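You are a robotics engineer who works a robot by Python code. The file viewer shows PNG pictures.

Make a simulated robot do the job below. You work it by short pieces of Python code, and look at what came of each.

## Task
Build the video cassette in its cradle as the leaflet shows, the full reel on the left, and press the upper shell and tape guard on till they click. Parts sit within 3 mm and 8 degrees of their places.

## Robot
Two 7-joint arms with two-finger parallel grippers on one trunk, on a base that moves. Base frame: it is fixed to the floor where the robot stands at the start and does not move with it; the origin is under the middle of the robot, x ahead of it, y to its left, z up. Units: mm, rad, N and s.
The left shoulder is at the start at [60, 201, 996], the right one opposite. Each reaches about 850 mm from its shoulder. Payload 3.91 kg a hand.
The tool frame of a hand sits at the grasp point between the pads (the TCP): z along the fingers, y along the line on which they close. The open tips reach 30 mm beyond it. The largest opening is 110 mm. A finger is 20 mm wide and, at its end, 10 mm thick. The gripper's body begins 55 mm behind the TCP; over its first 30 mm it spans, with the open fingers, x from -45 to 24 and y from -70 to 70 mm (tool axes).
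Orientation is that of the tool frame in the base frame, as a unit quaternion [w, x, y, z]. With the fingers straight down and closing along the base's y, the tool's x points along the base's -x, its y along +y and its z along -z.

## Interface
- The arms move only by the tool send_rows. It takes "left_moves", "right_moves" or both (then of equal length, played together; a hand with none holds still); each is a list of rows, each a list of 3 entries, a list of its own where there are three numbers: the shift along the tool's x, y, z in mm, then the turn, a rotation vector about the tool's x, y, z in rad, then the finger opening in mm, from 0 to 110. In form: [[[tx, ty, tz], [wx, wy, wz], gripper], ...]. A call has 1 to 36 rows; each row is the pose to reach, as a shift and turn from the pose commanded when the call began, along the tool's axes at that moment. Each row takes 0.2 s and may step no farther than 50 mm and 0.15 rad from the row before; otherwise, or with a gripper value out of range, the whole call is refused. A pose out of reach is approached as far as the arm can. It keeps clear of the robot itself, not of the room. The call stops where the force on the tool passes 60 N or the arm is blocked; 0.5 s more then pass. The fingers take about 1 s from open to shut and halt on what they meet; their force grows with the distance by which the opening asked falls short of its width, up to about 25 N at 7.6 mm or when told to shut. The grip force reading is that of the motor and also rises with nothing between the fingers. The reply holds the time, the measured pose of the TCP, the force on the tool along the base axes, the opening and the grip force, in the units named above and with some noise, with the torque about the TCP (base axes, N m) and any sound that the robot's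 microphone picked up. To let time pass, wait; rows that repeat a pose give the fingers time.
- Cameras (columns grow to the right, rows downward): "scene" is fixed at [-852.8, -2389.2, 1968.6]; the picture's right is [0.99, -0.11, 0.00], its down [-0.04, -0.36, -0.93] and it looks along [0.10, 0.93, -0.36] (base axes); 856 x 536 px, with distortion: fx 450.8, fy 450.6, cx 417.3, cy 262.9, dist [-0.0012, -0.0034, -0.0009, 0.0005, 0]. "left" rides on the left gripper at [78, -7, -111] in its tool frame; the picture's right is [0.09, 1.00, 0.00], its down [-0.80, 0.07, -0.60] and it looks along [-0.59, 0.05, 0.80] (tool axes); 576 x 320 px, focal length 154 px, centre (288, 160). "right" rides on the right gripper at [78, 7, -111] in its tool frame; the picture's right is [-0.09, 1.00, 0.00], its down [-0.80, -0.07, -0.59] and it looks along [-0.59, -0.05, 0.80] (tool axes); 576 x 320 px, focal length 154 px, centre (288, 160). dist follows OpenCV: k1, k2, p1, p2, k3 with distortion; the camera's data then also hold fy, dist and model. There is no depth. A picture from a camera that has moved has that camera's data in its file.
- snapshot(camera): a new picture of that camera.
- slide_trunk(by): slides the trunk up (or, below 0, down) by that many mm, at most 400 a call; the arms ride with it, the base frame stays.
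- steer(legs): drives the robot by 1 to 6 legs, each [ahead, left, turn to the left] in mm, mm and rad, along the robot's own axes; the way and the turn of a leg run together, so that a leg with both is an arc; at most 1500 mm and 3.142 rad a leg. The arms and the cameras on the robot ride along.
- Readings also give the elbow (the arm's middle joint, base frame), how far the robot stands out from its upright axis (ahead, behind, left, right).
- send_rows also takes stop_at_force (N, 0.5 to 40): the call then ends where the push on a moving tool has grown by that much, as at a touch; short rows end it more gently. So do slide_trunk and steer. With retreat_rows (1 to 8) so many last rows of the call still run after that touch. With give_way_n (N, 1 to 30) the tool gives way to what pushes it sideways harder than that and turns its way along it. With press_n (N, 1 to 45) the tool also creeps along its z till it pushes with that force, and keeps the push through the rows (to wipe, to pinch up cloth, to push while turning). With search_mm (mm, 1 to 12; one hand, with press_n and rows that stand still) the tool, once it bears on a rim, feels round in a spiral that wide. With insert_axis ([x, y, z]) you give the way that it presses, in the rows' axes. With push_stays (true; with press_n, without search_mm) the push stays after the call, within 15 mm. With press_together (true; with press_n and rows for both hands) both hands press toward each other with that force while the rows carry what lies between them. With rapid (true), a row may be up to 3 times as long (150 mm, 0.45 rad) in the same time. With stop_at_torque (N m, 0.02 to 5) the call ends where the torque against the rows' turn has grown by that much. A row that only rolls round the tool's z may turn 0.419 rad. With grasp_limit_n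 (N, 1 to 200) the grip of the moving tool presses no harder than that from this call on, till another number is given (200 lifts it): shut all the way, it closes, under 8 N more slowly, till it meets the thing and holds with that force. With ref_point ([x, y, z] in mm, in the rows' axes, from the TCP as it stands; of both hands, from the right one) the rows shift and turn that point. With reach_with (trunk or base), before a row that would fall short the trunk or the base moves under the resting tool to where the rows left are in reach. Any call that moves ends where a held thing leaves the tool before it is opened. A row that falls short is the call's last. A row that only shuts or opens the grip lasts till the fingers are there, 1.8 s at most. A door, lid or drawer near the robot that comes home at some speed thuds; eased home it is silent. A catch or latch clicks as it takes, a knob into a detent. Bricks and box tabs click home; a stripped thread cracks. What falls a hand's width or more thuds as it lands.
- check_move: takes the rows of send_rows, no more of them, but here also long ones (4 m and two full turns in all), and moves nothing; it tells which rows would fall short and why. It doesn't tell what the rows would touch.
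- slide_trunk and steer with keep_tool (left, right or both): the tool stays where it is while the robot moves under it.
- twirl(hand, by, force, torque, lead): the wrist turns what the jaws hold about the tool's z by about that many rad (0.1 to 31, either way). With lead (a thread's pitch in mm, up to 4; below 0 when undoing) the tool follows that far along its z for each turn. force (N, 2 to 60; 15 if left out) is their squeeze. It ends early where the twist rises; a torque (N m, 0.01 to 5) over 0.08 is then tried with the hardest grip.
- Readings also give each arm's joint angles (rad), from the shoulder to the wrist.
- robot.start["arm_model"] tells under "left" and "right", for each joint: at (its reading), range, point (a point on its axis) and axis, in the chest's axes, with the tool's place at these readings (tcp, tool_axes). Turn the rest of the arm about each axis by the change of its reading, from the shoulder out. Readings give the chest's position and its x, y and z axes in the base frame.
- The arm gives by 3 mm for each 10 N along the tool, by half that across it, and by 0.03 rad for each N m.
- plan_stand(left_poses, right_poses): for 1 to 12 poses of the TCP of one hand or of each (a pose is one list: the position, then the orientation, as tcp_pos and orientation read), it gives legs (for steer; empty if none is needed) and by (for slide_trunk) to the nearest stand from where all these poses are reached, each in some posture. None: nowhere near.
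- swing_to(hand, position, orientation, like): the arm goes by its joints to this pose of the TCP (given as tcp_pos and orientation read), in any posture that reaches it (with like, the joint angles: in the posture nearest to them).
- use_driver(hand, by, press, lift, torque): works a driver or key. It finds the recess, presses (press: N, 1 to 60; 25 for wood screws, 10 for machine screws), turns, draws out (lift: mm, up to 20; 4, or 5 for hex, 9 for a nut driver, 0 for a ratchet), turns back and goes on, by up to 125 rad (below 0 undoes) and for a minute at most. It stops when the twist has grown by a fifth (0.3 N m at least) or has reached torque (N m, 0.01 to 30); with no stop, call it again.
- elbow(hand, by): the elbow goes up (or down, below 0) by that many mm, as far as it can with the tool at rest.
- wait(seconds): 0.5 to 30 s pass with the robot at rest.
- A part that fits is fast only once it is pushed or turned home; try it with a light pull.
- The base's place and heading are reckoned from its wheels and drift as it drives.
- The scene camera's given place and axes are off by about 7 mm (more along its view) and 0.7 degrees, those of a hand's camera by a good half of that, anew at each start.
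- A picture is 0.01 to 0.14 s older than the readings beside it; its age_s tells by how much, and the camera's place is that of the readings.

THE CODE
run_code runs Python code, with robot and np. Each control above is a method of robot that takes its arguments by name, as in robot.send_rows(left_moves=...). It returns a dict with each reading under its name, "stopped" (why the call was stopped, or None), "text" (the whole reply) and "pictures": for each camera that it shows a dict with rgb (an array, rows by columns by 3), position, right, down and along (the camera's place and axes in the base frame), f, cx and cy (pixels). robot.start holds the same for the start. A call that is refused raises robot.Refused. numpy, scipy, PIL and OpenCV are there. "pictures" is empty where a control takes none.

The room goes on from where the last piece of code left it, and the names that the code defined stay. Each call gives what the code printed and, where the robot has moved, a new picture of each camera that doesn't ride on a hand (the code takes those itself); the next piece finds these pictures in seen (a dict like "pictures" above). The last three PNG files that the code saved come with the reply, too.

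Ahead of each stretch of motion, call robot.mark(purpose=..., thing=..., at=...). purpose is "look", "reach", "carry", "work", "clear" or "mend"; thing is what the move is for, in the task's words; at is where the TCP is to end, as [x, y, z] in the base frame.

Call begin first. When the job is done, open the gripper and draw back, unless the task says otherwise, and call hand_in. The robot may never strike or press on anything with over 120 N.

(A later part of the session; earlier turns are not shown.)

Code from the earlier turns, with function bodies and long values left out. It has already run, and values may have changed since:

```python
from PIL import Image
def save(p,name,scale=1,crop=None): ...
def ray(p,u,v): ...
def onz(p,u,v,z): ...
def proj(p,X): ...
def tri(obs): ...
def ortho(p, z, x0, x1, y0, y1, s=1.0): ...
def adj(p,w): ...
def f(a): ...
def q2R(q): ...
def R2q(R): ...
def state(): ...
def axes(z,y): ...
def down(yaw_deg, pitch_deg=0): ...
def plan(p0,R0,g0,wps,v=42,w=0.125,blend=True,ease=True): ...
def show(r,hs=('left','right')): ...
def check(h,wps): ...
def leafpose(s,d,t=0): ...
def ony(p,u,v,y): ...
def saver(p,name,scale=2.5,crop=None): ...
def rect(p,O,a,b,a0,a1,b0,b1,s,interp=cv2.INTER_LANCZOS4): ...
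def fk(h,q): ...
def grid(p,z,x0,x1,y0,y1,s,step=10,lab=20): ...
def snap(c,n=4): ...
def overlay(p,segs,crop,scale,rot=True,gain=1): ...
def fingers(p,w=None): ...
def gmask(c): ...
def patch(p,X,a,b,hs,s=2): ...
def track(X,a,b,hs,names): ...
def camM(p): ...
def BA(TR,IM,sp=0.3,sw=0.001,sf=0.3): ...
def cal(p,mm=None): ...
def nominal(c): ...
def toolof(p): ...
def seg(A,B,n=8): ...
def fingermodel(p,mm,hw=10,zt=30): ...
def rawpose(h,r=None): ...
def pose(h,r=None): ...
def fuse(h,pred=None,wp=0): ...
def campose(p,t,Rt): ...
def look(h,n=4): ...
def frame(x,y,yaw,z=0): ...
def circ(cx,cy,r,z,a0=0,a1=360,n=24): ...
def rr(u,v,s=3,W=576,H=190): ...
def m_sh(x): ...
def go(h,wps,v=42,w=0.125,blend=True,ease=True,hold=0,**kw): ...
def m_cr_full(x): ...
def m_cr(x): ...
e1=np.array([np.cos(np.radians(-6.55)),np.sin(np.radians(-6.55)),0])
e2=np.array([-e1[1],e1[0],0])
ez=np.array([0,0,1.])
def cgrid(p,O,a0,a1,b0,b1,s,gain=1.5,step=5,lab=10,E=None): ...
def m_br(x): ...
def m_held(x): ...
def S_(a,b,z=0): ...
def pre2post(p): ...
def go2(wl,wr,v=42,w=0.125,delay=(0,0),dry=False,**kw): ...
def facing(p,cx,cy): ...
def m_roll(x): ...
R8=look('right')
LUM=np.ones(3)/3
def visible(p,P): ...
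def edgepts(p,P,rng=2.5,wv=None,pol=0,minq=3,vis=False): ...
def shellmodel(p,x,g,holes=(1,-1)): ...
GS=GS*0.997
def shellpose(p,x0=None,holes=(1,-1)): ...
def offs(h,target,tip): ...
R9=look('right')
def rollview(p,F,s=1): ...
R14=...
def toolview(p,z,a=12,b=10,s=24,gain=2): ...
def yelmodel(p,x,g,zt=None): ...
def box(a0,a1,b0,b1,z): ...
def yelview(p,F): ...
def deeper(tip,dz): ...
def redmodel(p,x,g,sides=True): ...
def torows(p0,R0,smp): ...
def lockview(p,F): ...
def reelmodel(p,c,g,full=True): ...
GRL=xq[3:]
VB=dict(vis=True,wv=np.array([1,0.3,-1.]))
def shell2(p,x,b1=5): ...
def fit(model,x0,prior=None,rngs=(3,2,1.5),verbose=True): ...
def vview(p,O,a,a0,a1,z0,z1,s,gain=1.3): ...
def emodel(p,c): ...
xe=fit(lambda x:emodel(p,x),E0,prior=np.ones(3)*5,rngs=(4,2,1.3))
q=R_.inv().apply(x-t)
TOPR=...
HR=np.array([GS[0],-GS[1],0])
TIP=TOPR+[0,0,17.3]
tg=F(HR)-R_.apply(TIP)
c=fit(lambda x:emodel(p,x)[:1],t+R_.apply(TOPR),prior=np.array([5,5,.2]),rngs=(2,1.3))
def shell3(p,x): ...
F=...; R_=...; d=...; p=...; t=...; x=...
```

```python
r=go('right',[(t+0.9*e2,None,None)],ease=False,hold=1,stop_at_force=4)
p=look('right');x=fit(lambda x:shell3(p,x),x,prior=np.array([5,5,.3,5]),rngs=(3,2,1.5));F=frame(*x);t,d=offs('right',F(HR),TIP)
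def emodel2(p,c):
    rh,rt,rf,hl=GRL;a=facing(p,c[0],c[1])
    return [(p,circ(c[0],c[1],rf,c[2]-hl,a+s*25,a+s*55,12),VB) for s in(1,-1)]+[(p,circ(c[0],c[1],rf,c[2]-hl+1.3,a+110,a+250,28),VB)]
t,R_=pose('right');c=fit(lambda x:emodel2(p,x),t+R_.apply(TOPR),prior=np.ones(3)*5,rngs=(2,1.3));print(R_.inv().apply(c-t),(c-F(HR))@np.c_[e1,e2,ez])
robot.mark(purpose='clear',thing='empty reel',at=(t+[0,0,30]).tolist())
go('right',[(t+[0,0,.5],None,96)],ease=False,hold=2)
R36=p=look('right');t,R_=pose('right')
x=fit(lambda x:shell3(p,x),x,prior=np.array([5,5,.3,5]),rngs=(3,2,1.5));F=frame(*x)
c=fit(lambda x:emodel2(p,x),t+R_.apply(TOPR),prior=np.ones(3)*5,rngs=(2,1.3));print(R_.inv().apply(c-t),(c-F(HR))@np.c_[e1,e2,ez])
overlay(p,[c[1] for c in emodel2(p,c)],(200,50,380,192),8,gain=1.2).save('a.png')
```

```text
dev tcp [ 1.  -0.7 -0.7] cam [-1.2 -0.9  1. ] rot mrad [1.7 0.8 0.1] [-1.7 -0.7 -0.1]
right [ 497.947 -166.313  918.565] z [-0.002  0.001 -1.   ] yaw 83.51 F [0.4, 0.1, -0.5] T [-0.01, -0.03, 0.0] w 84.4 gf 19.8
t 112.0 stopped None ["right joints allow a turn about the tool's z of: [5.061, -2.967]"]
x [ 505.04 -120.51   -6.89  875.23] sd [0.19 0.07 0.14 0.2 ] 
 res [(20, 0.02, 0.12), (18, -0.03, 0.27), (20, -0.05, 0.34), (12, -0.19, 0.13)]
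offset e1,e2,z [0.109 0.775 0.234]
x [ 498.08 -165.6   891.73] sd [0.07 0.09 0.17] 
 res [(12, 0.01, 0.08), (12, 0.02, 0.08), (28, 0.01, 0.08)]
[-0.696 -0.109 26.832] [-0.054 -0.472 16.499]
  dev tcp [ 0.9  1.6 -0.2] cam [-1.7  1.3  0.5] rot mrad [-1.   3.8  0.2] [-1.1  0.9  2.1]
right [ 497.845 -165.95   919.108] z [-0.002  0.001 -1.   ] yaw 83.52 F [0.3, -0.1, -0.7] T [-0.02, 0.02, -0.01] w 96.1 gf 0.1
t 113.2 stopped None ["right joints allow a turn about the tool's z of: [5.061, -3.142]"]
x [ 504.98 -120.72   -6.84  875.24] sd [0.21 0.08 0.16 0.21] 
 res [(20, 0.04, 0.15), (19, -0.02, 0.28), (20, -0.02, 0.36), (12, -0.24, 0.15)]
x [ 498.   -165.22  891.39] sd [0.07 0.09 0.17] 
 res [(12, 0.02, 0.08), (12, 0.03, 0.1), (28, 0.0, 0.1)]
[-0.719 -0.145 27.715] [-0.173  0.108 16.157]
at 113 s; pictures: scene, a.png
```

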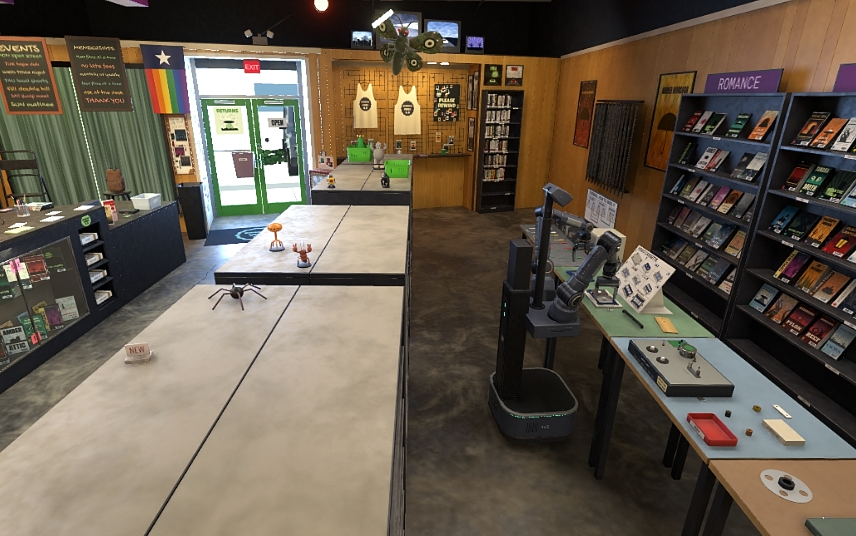

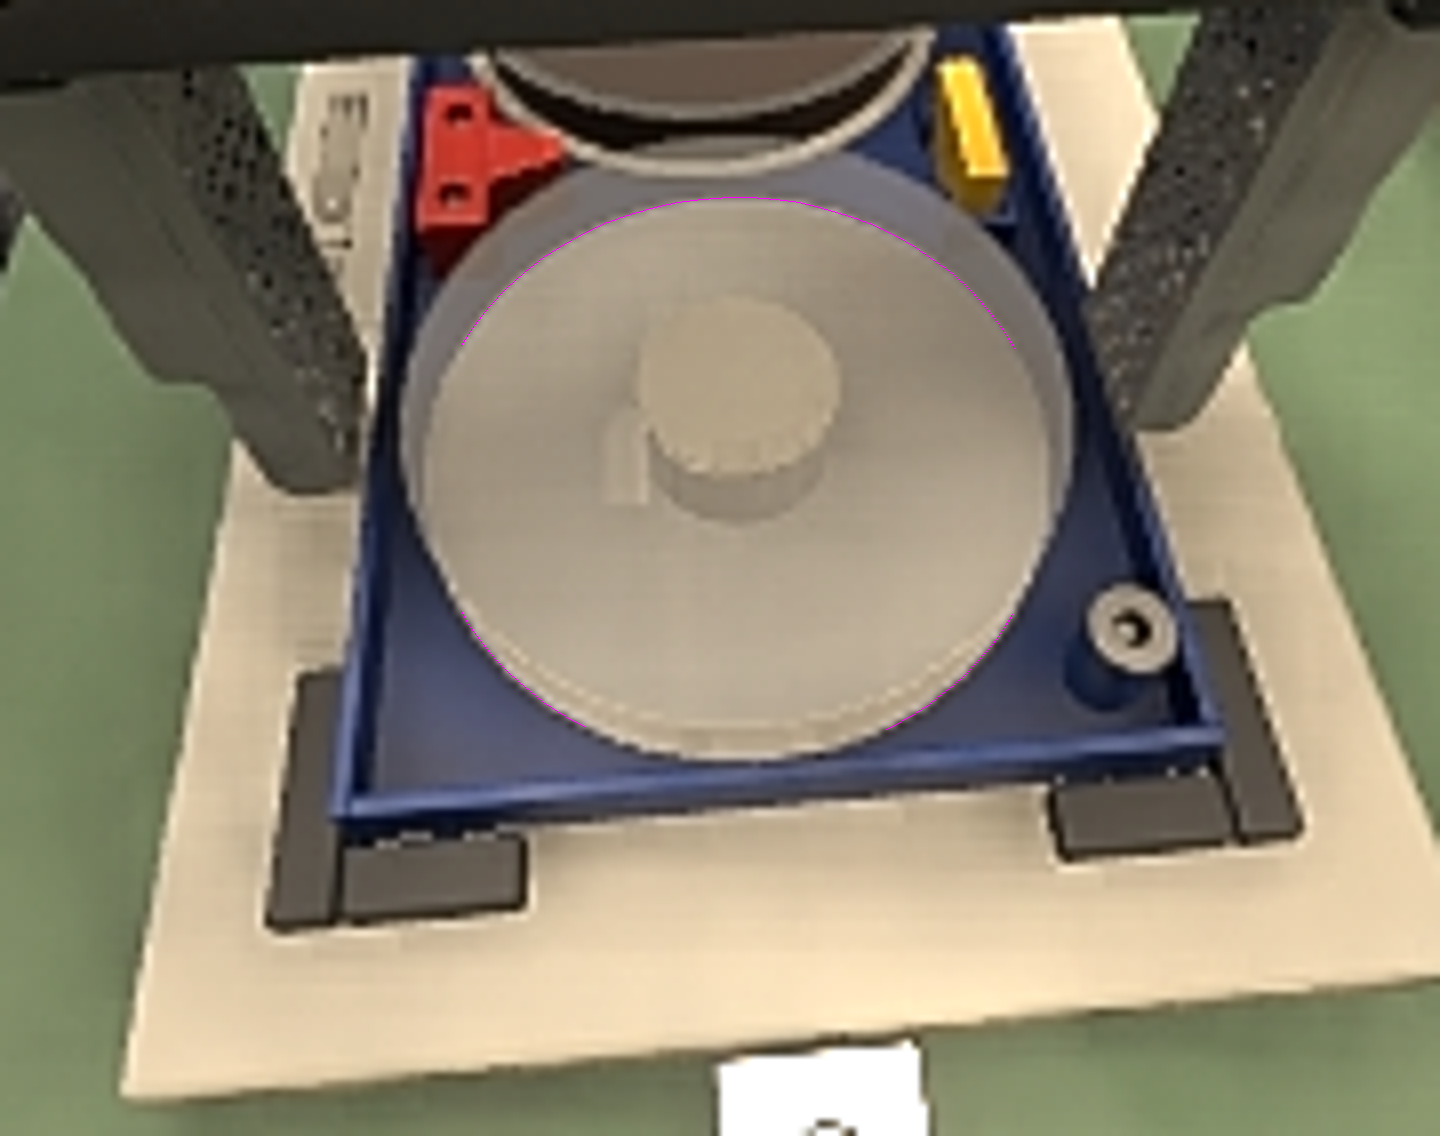

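```python
go('right',[(t+[0,0,25],None,96),([502,-175,995],None,60)])
R37=p=look('right')
def shell4(p,x):
    F=frame(*x);ha,hb,hr,W,Lh,H,ft=GS
    return [(p,F(seg([-27,-Lh,-1.8],[27,-Lh,-1.8],20)),VB)]+[(p,F(seg([s*W,-68,H],[s*W,55,H],40)),VB) for s in(1,-1)]+[(p,F(circ(40.8,-80.5,4.7,16,0,340,12)),dict(wv=LUM))]
x=fit(lambda x:shell4(p,x),x,prior=np.array([5,5,.5,5]),rngs=(3,2,1.5));F=frame(*x)
overlay(p,[F(circ(GS[0],s*GS[1],r_,16.3,0,360,40)) for s in(1,-1) for r_ in(13,42.8)]+[F(circ(40.8,s*80.5,4.7,16)) for s in(1,-1)],(220,50,360,190),8,gain=1.2).save('a.png')
L19=look('left');saver(L19,'l.png',3,(0,0,576,190))
```

```text
dev tcp [ 1.3 -0.6 -0.7] cam [-1.6  2.3 -0.1] rot mrad [ 0.6  1.7 -0.1] [0.5 1.8 2.8]
right [ 501.922 -174.501  994.759] z [-0.003  0.001 -1.   ] yaw 83.57 F [-0.8, 0.2, -0.4] T [0.01, 0.02, 0.0] w 59.6 gf 0.0
t 114.4 stopped None ["right joints allow a turn about the tool's z of: [3.84, -3.142]"]
x [ 505.19 -119.7    -6.65  874.53] sd [0.12 0.12 0.09 0.42] 
 res [(20, 0.05, 0.12), (27, -0.01, 0.09), (13, 0.01, 0.21), (12, -0.18, 0.14)]
at 114 s; pictures: scene, a.png, l.png
```

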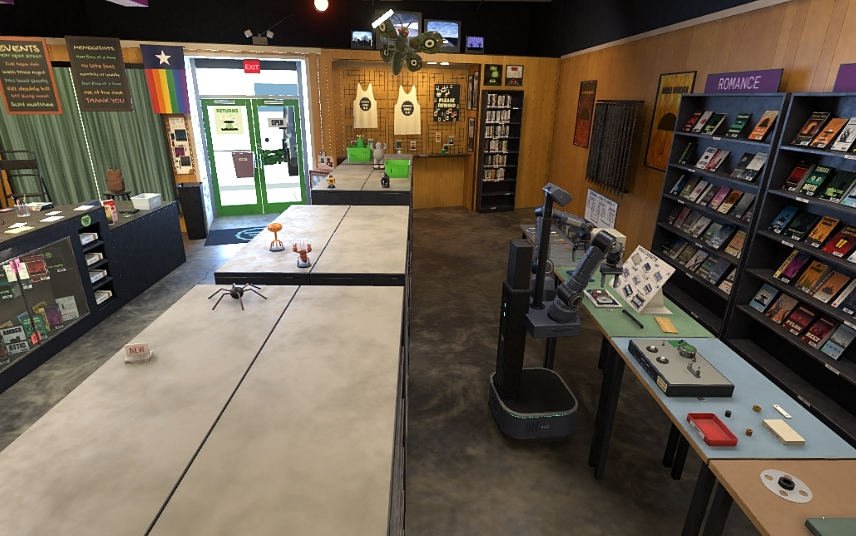

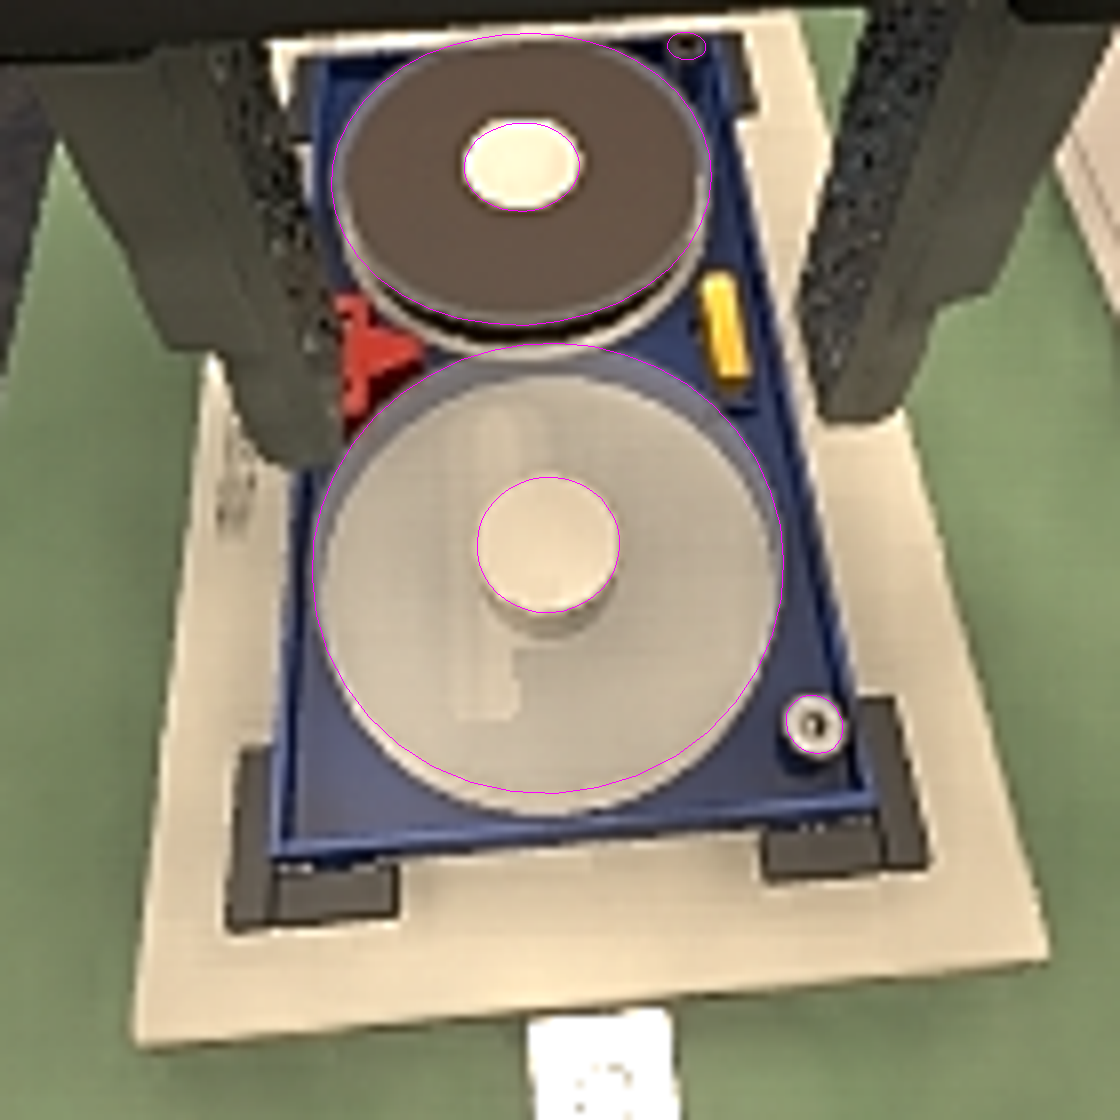

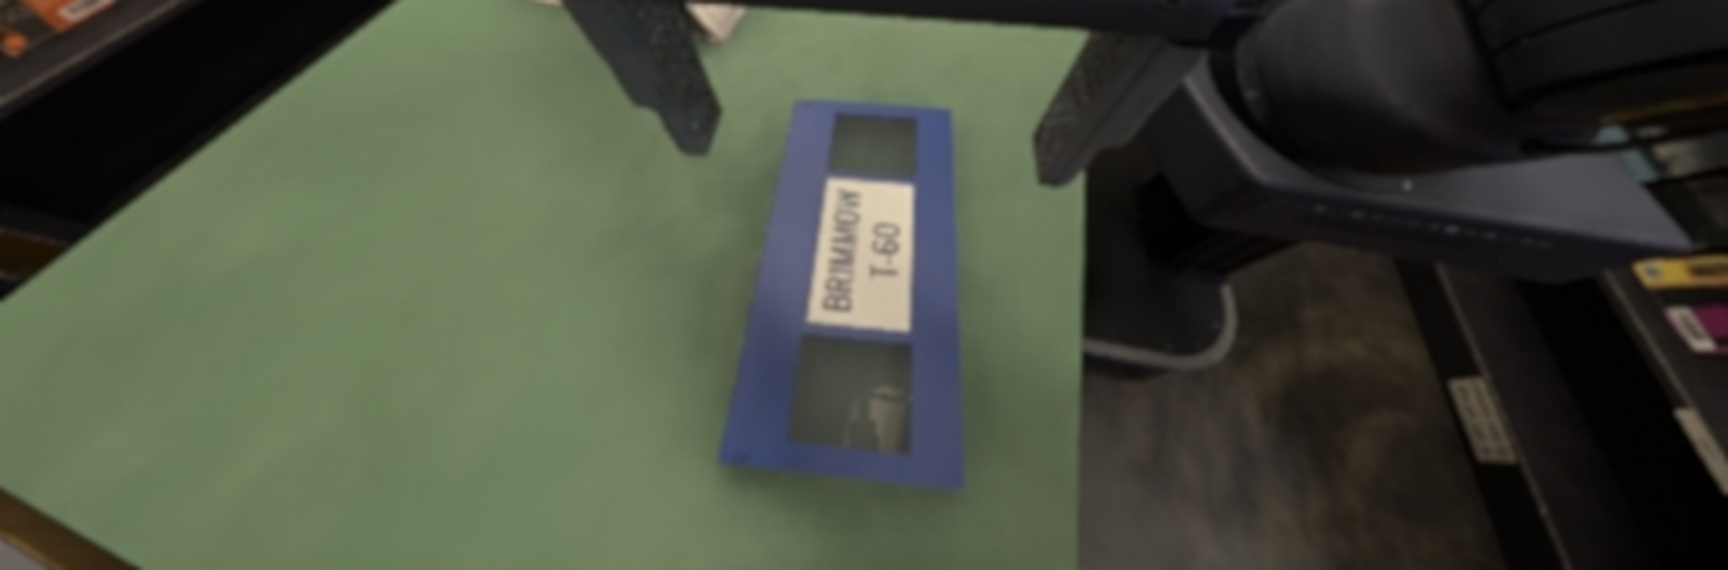

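```python
x8=x.copy()
VG=dict(vis=True,wv=np.array([0,-1,1.]))
def upmodel(p,x,Lh=91.8,W=50.,far=False,opt=VG):
    F=frame(*x)
    o=[(p,F(seg([s*W,-75,0],[s*W,85,0],30)),opt) for s in(1,-1)]+[(p,F(seg([-42,Lh,0],[36,Lh,0],14)),opt)]
    if far:o.append((p,F(seg([-42,-Lh,0],[36,-Lh,0],14)),opt))
    return o
xu=fit(lambda x:upmodel(L19,x[:4],x[4],far=True),[539.5,230.5,5,872.5,92],prior=np.ones(5)*5,rngs=(4,2,1.5))
Fu=frame(*xu[:4]);Image.fromarray(cgrid(L19,Fu([0,0,0]),-60,60,-100,100,7,1.5,E=(Fu([1,0,0])-Fu([0,0,0]),Fu([0,1,0])-Fu([0,0,0])))).save('a.png')
robot.mark(purpose='reach',thing='upper shell',at=[xu[0],xu[1],895])
go2([([xu[0],xu[1],918],down(xu[2]-90),110)],[([520,-335,1005],down(83.5),60)])
L20=p=look('left');x=fit(lambda x:upmodel(p,x,xu[4]),xu[:4],prior=np.ones(4)*5,rngs=(4,2,1.5))
overlay(p,[c[1] for c in upmodel(p,x,xu[4])],(190,0,390,192),6,gain=1.3).save('l.png')
```

```text
x [538.51 231.34   5.22 876.41  91.68] sd [0.07 0.13 0.07 0.31 0.15] 
 res [(30, 0.01, 0.09), (30, -0.0, 0.16), (14, -0.03, 0.09), (14, 0.0, 0.07)]
  dev tcp [ 1.7 -1.9 -0.4] cam [-0.4 -0.1 -0.9] rot mrad [-8.5 -0.4 -4.8] [-7.8  1.9 -5.5]
  dev tcp [ 3.  -1.2  0.1] cam [ 1.6 -0.2 -0.2] rot mrad [ 2.5 -5.8  0.3] [ 3.8 -4.5  0.5]
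left [538.908 230.692 917.587] z [-0.    -0.005 -1.   ] yaw -84.96 F [0.1, 0.0, -0.5] T [0.0, 0.02, 0.01] w 109.9 gf 0.0
right [ 521.441 -335.422 1004.956] z [ 0.003  0.002 -1.   ] yaw 83.51 F [-1.0, -0.1, -0.3] T [-0.04, 0.04, 0.0] w 59.6 gf 0.0
t 116.6 stopped None ["left joints allow a turn about the tool's z of: [1.571, -5.76]", "right joints allow a turn about the tool's z of: [4.189, -1.745]"]
x [538.34 231.92   5.38 874.61] sd [0.05 0.05 0.05 0.13] 
 res [(29, -0.02, 0.11), (28, 0.0, 0.14), (14, -0.0, 0.11)]
at 117 s; pictures: scene, a.png, l.png
```

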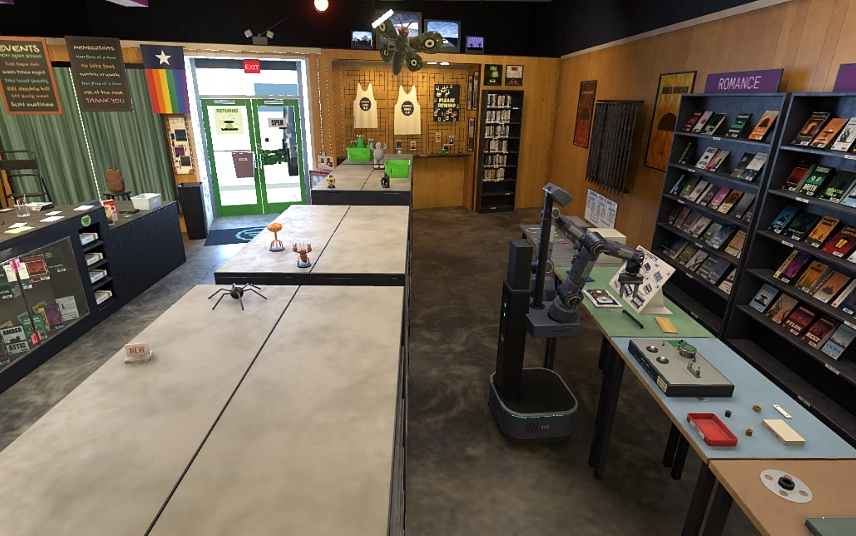

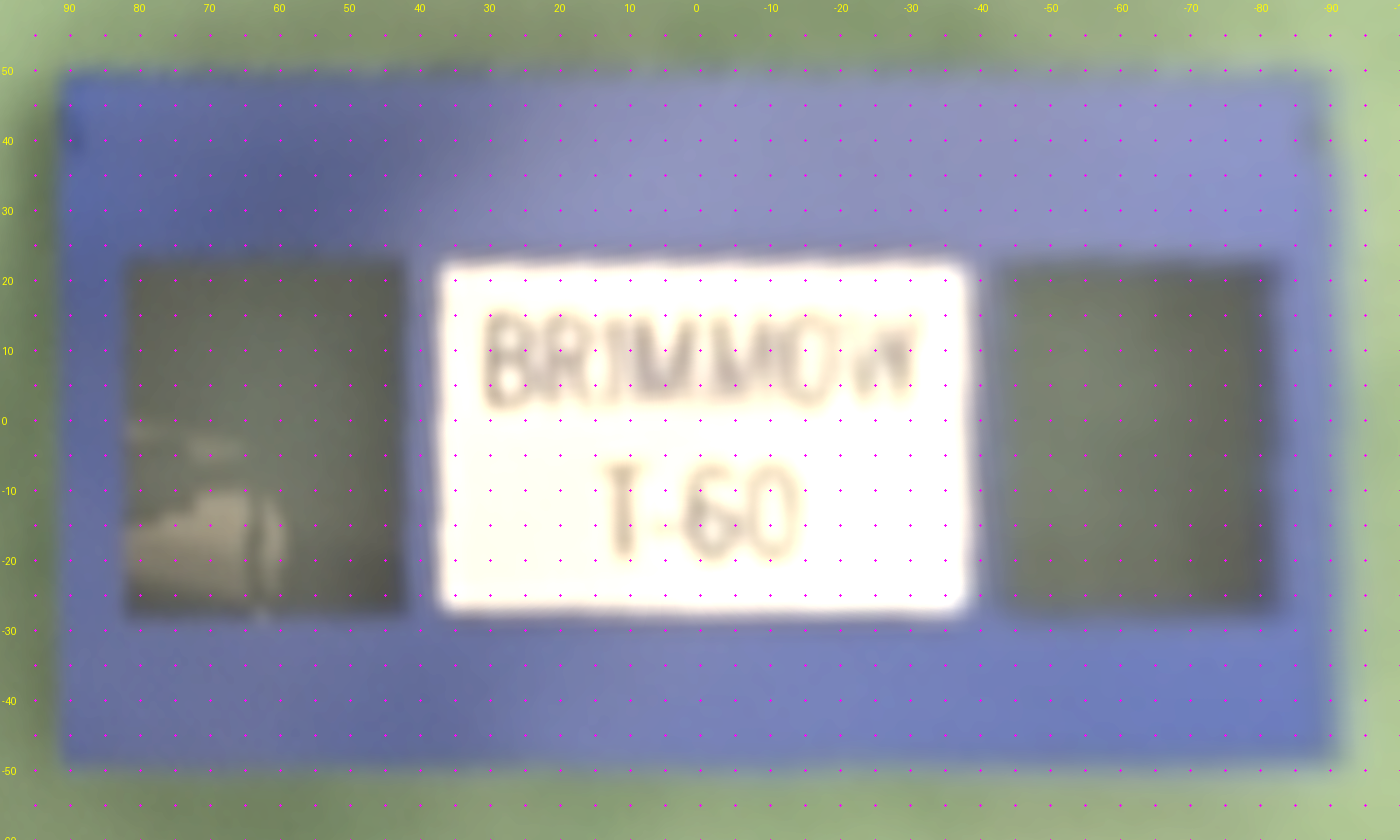

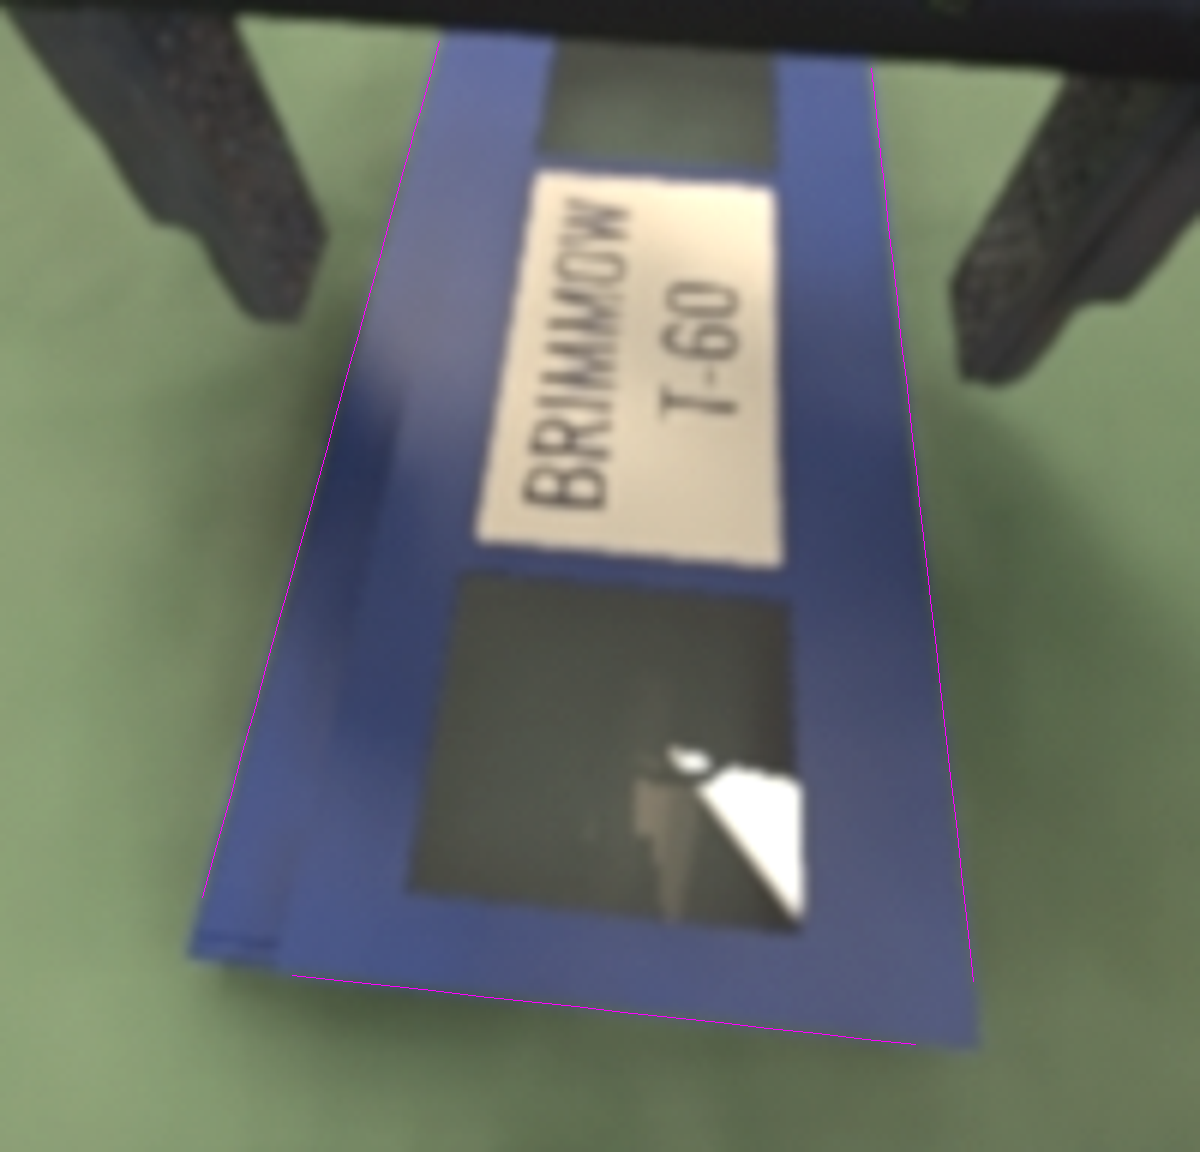

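```python
saver(R9,'a.png',9,(420,20,576,140))
saver(R8,'b.png',12,(20,110,150,175))
saver(R14,'c.png',8,(60,90,260,170))
```

```text
at 117 s; pictures: a.png, b.png, c.png
```

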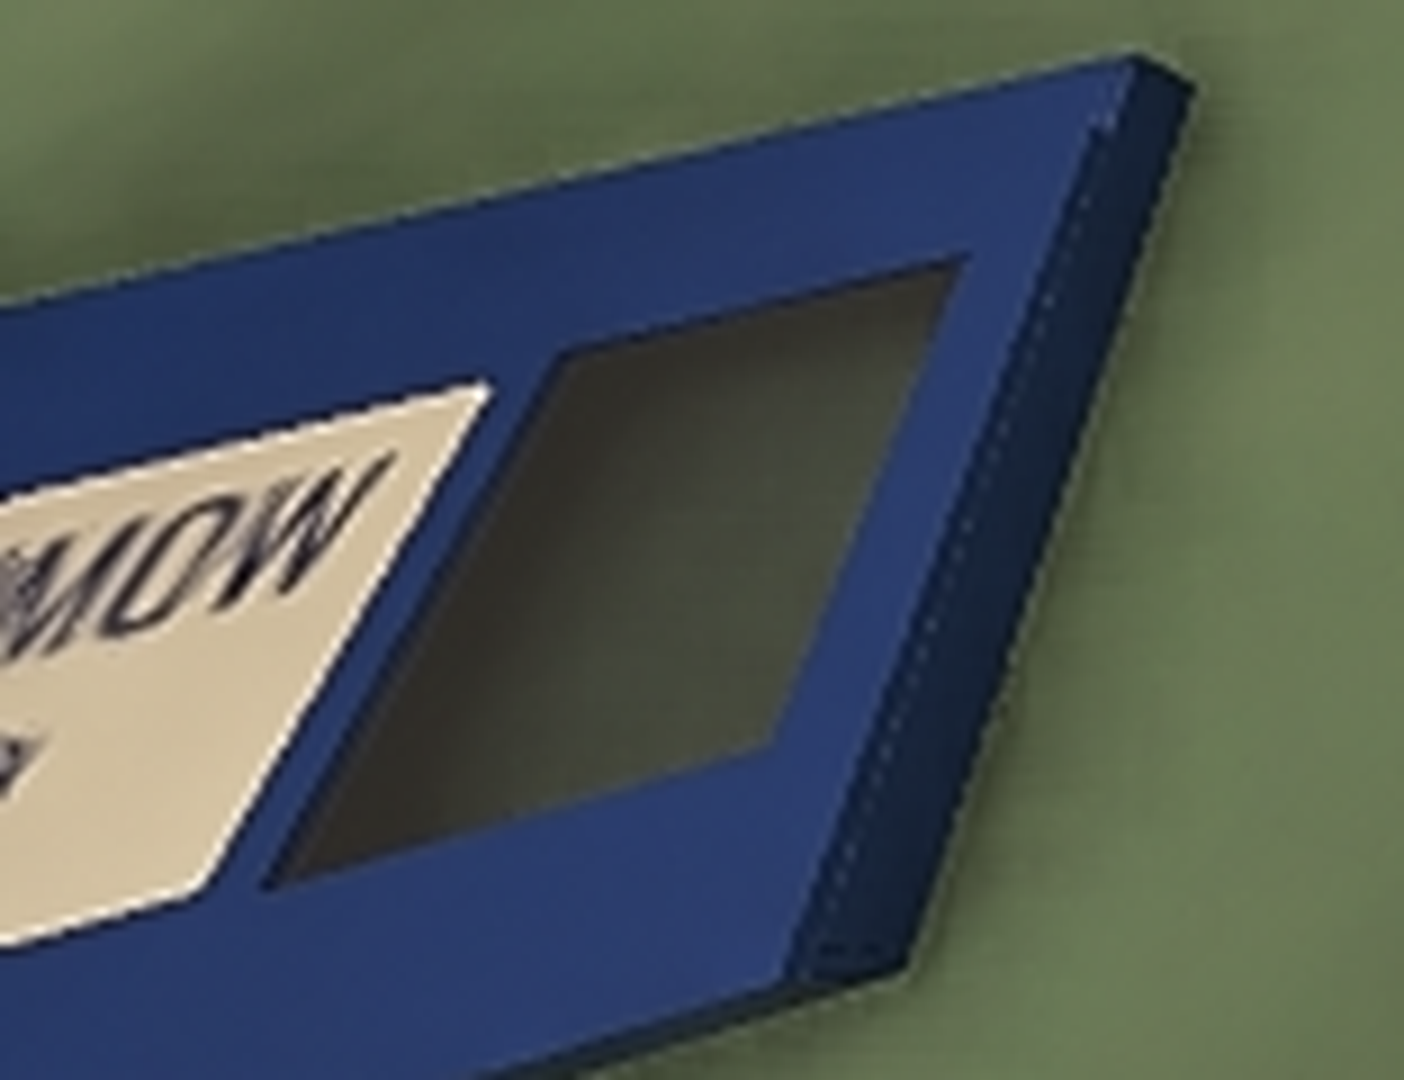

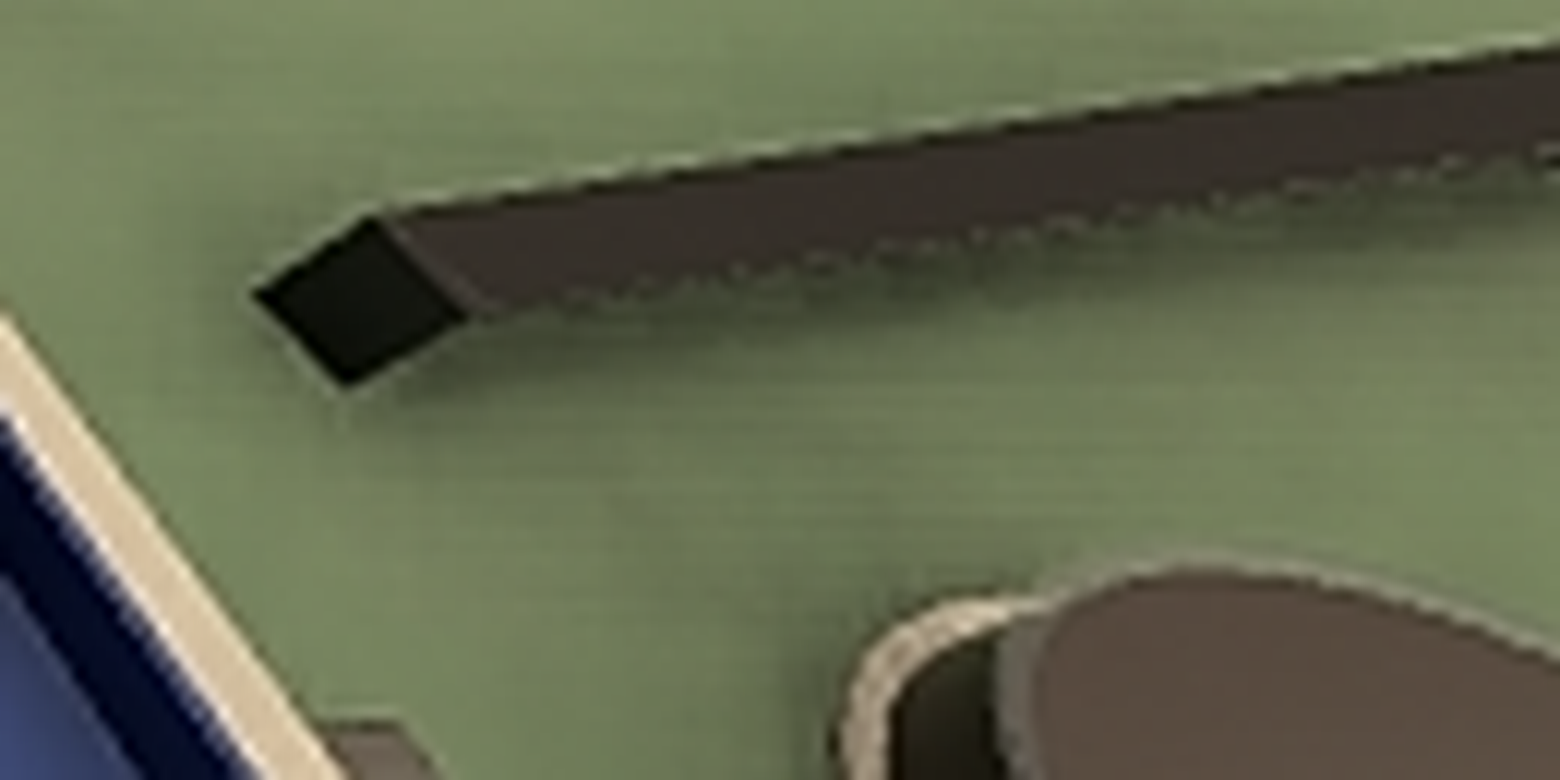

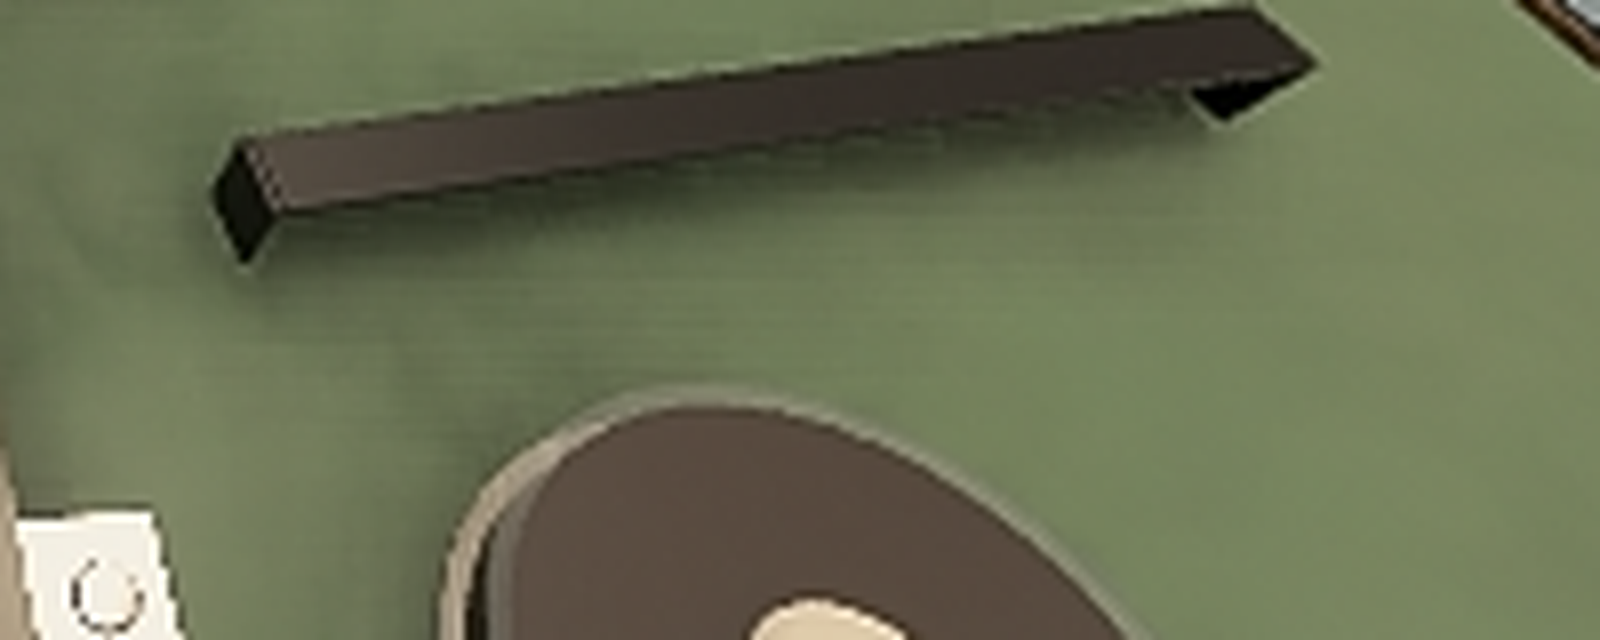

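```python
def upmodel(p,x,Lh=91.8,W=50.,far=False,opt=VG):
    F=frame(*x)
    o=[(p,F(seg([s*W,-70,z],[s*W,85,z],30)),opt) for s,z in((1,-2.5),(-1,0))]+[(p,F(seg([-42,Lh,0],[34,Lh,0],14)),opt)]
    if far:o.append((p,F(seg([-42,-Lh,0],[34,-Lh,0],14)),opt))
    return o
xu=fit(lambda x:upmodel(L19,x[:4],x[4],far=True),xu,prior=np.ones(5)*5,rngs=(2,1.5))
x=fit(lambda x:upmodel(L20,x,91.7),x,prior=np.ones(4)*5,rngs=(2,1.5))
r=go('left',[([x[0],x[1],909],down(x[2]-90),110),([x[0],x[1],895],None,110)],v=6,stop_at_force=4)
if not r['stopped']:
    go('left',[(None,None,88)],ease=False)
L21=p=look('left');x=fit(lambda x:upmodel(p,x,91.7),x,prior=np.ones(4)*5,rngs=(3,2,1.5))
t,R_=pose('left');UP=R_.inv().apply([x[0],x[1],x[3]]-t);print(UP)
overlay(p,[c[1] for c in upmodel(p,x,91.7)],(190,0,390,192),6,gain=1.3).save('l.png')
```

```text
x [538.74 231.82   5.24 877.8   91.18] sd [0.07 0.13 0.07 0.29 0.14] 
 res [(30, -0.0, 0.09), (30, -0.0, 0.15), (14, -0.01, 0.08), (14, 0.02, 0.07)]
x [538.77 231.81   5.4  875.95] sd [0.04 0.05 0.05 0.13] 
 res [(30, 0.01, 0.13), (29, -0.01, 0.11), (14, 0.02, 0.11)]
  dev tcp [-0.2  0.5 -0.9] cam [-0.4  0.2 -0. ] rot mrad [-1.5  1.3  0.5] [-1.3  2.7  1.2]
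left [538.696 231.903 894.883] z [-0.001 -0.    -1.   ] yaw -84.59 F [-0.4, -0.2, 0.5] T [0.01, 0.0, 0.03] w 109.9 gf 0.0
t 118.2 stopped None ["left joints allow a turn about the tool's z of: [1.571, -5.76]"]
  dev tcp [ 0.  -1.3 -1.3] cam [ 0.2 -0.2 -0.8] rot mrad [-1.3  3.7  0.3] [0.7 2.7 1.5]
left [538.727 231.721 894.628] z [-0.001 -0.    -1.   ] yaw -84.57 F [0.3, 0.0, 2.0] T [0.02, 0.01, -0.01] w 100.0 gf 25.1
t 119.0 stopped None ["left joints allow a turn about the tool's z of: [1.571, -5.76]"]
x [538.77 231.88   5.24 875.31] sd [0.06 0.04 0.05 0.12] 
 res [(19, 0.01, 0.19), (18, -0.01, 0.1), (14, -0.02, 0.09)]
[ 0.162  0.085 19.321]
at 119 s; pictures: scene, l.png
```

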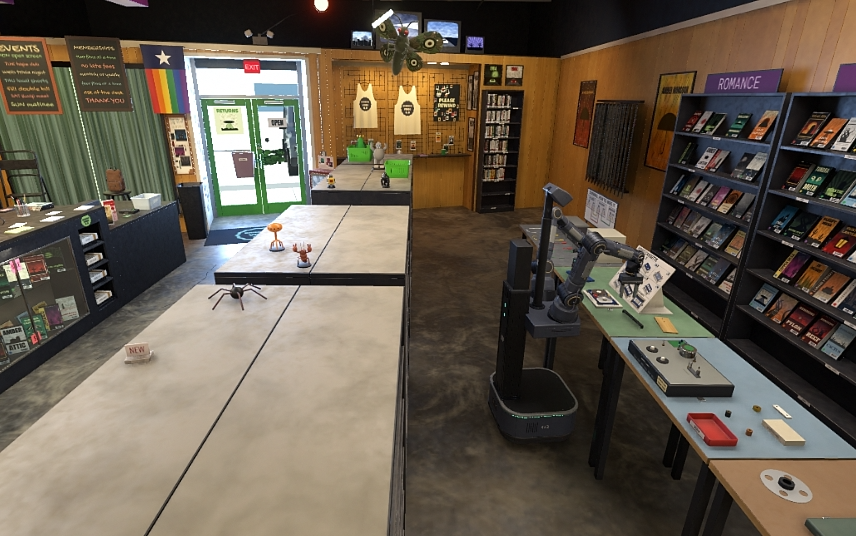

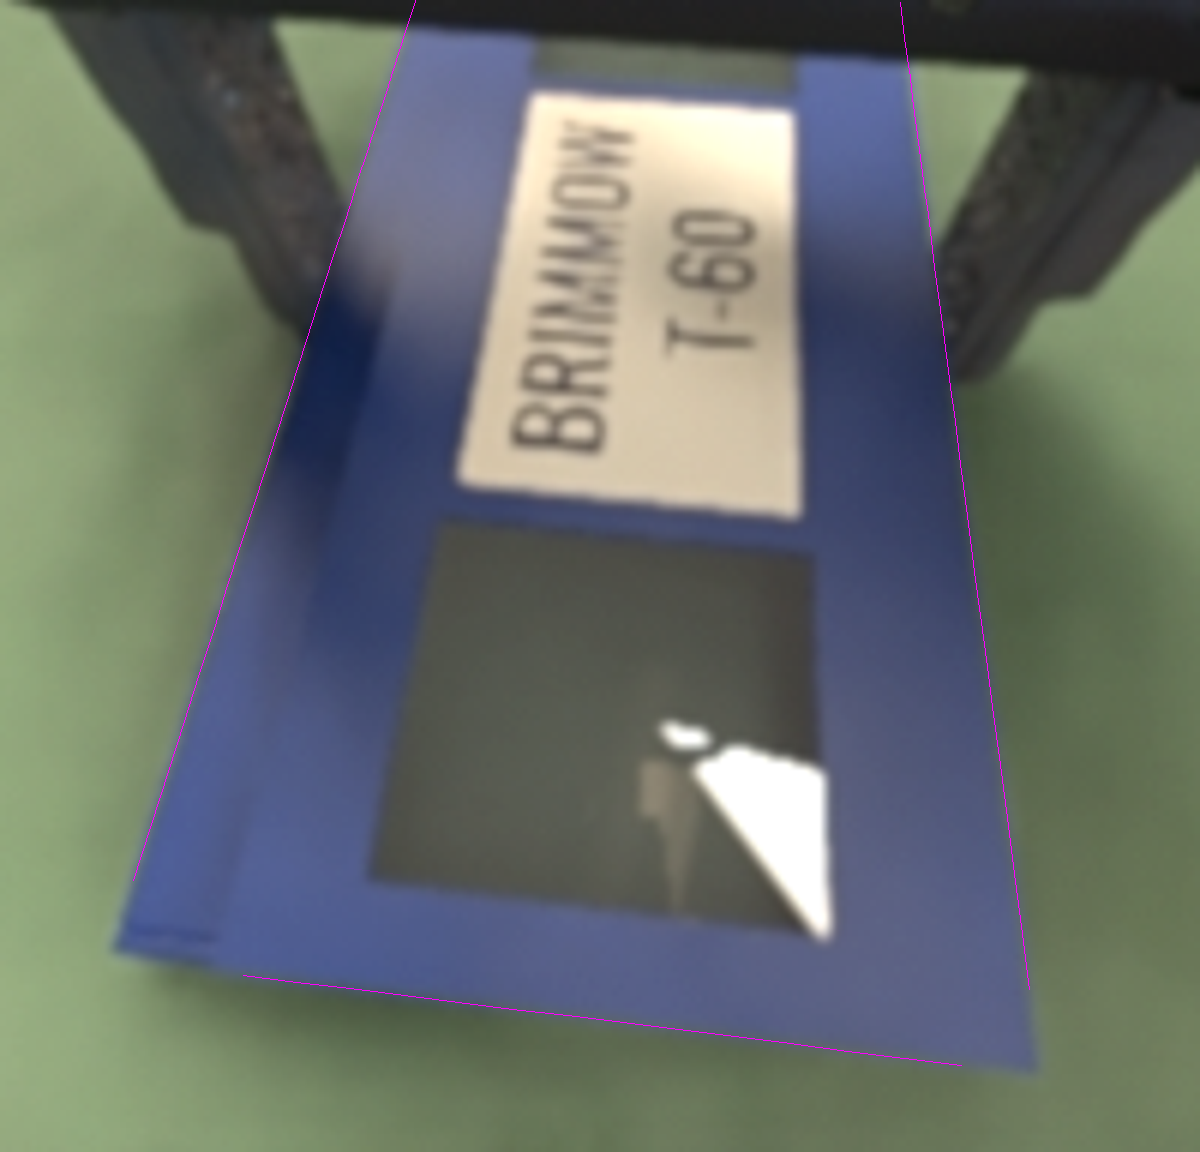

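```python
robot.mark(purpose='carry',thing='upper shell',at=[505,-122,917])
go('left',[(t+[0,0,45],None,None),([510,-85,955],down(-96.4),None),([505,-122,945],None,None),([505,-122,933],None,None)],v=36)
L22=p=look('left');t,R_=pose('left');R38=look('right')
xup=fit(lambda x:upmodel(p,x,91.7,opt=VB),np.r_[(t+R_.apply(UP))[:2],-6.6,t[2]-UP[2]],prior=np.ones(4)*5,rngs=(2,1.5))
saver(L22,'l.png',6,(170,0,410,192));saver(R38,'r.png',14,(220,130,340,195))
```

```text
dev tcp [1.3 0.7 0.5] cam [0.8 0.6 1. ] rot mrad [ 5.6 -0.3  4.2] [2.3 0.9 5.4]
left [ 505.601 -121.637  933.434] z [-0.     0.002 -1.   ] yaw -96.24 F [-0.2, 0.3, -0.2] T [-0.02, -0.03, 0.04] w 100.1 gf 25.1
t 122.8 stopped None ["left joints allow a turn about the tool's z of: [2.967, -4.887]"]
x [ 505.8  -121.34   -6.46  913.3 ] sd [0.09 0.06 0.08 0.13] 
 res [(18, -0.01, 0.17), (18, -0.02, 0.15), (14, 0.03, 0.52)]
at 123 s; pictures: scene, l.png, r.png
```

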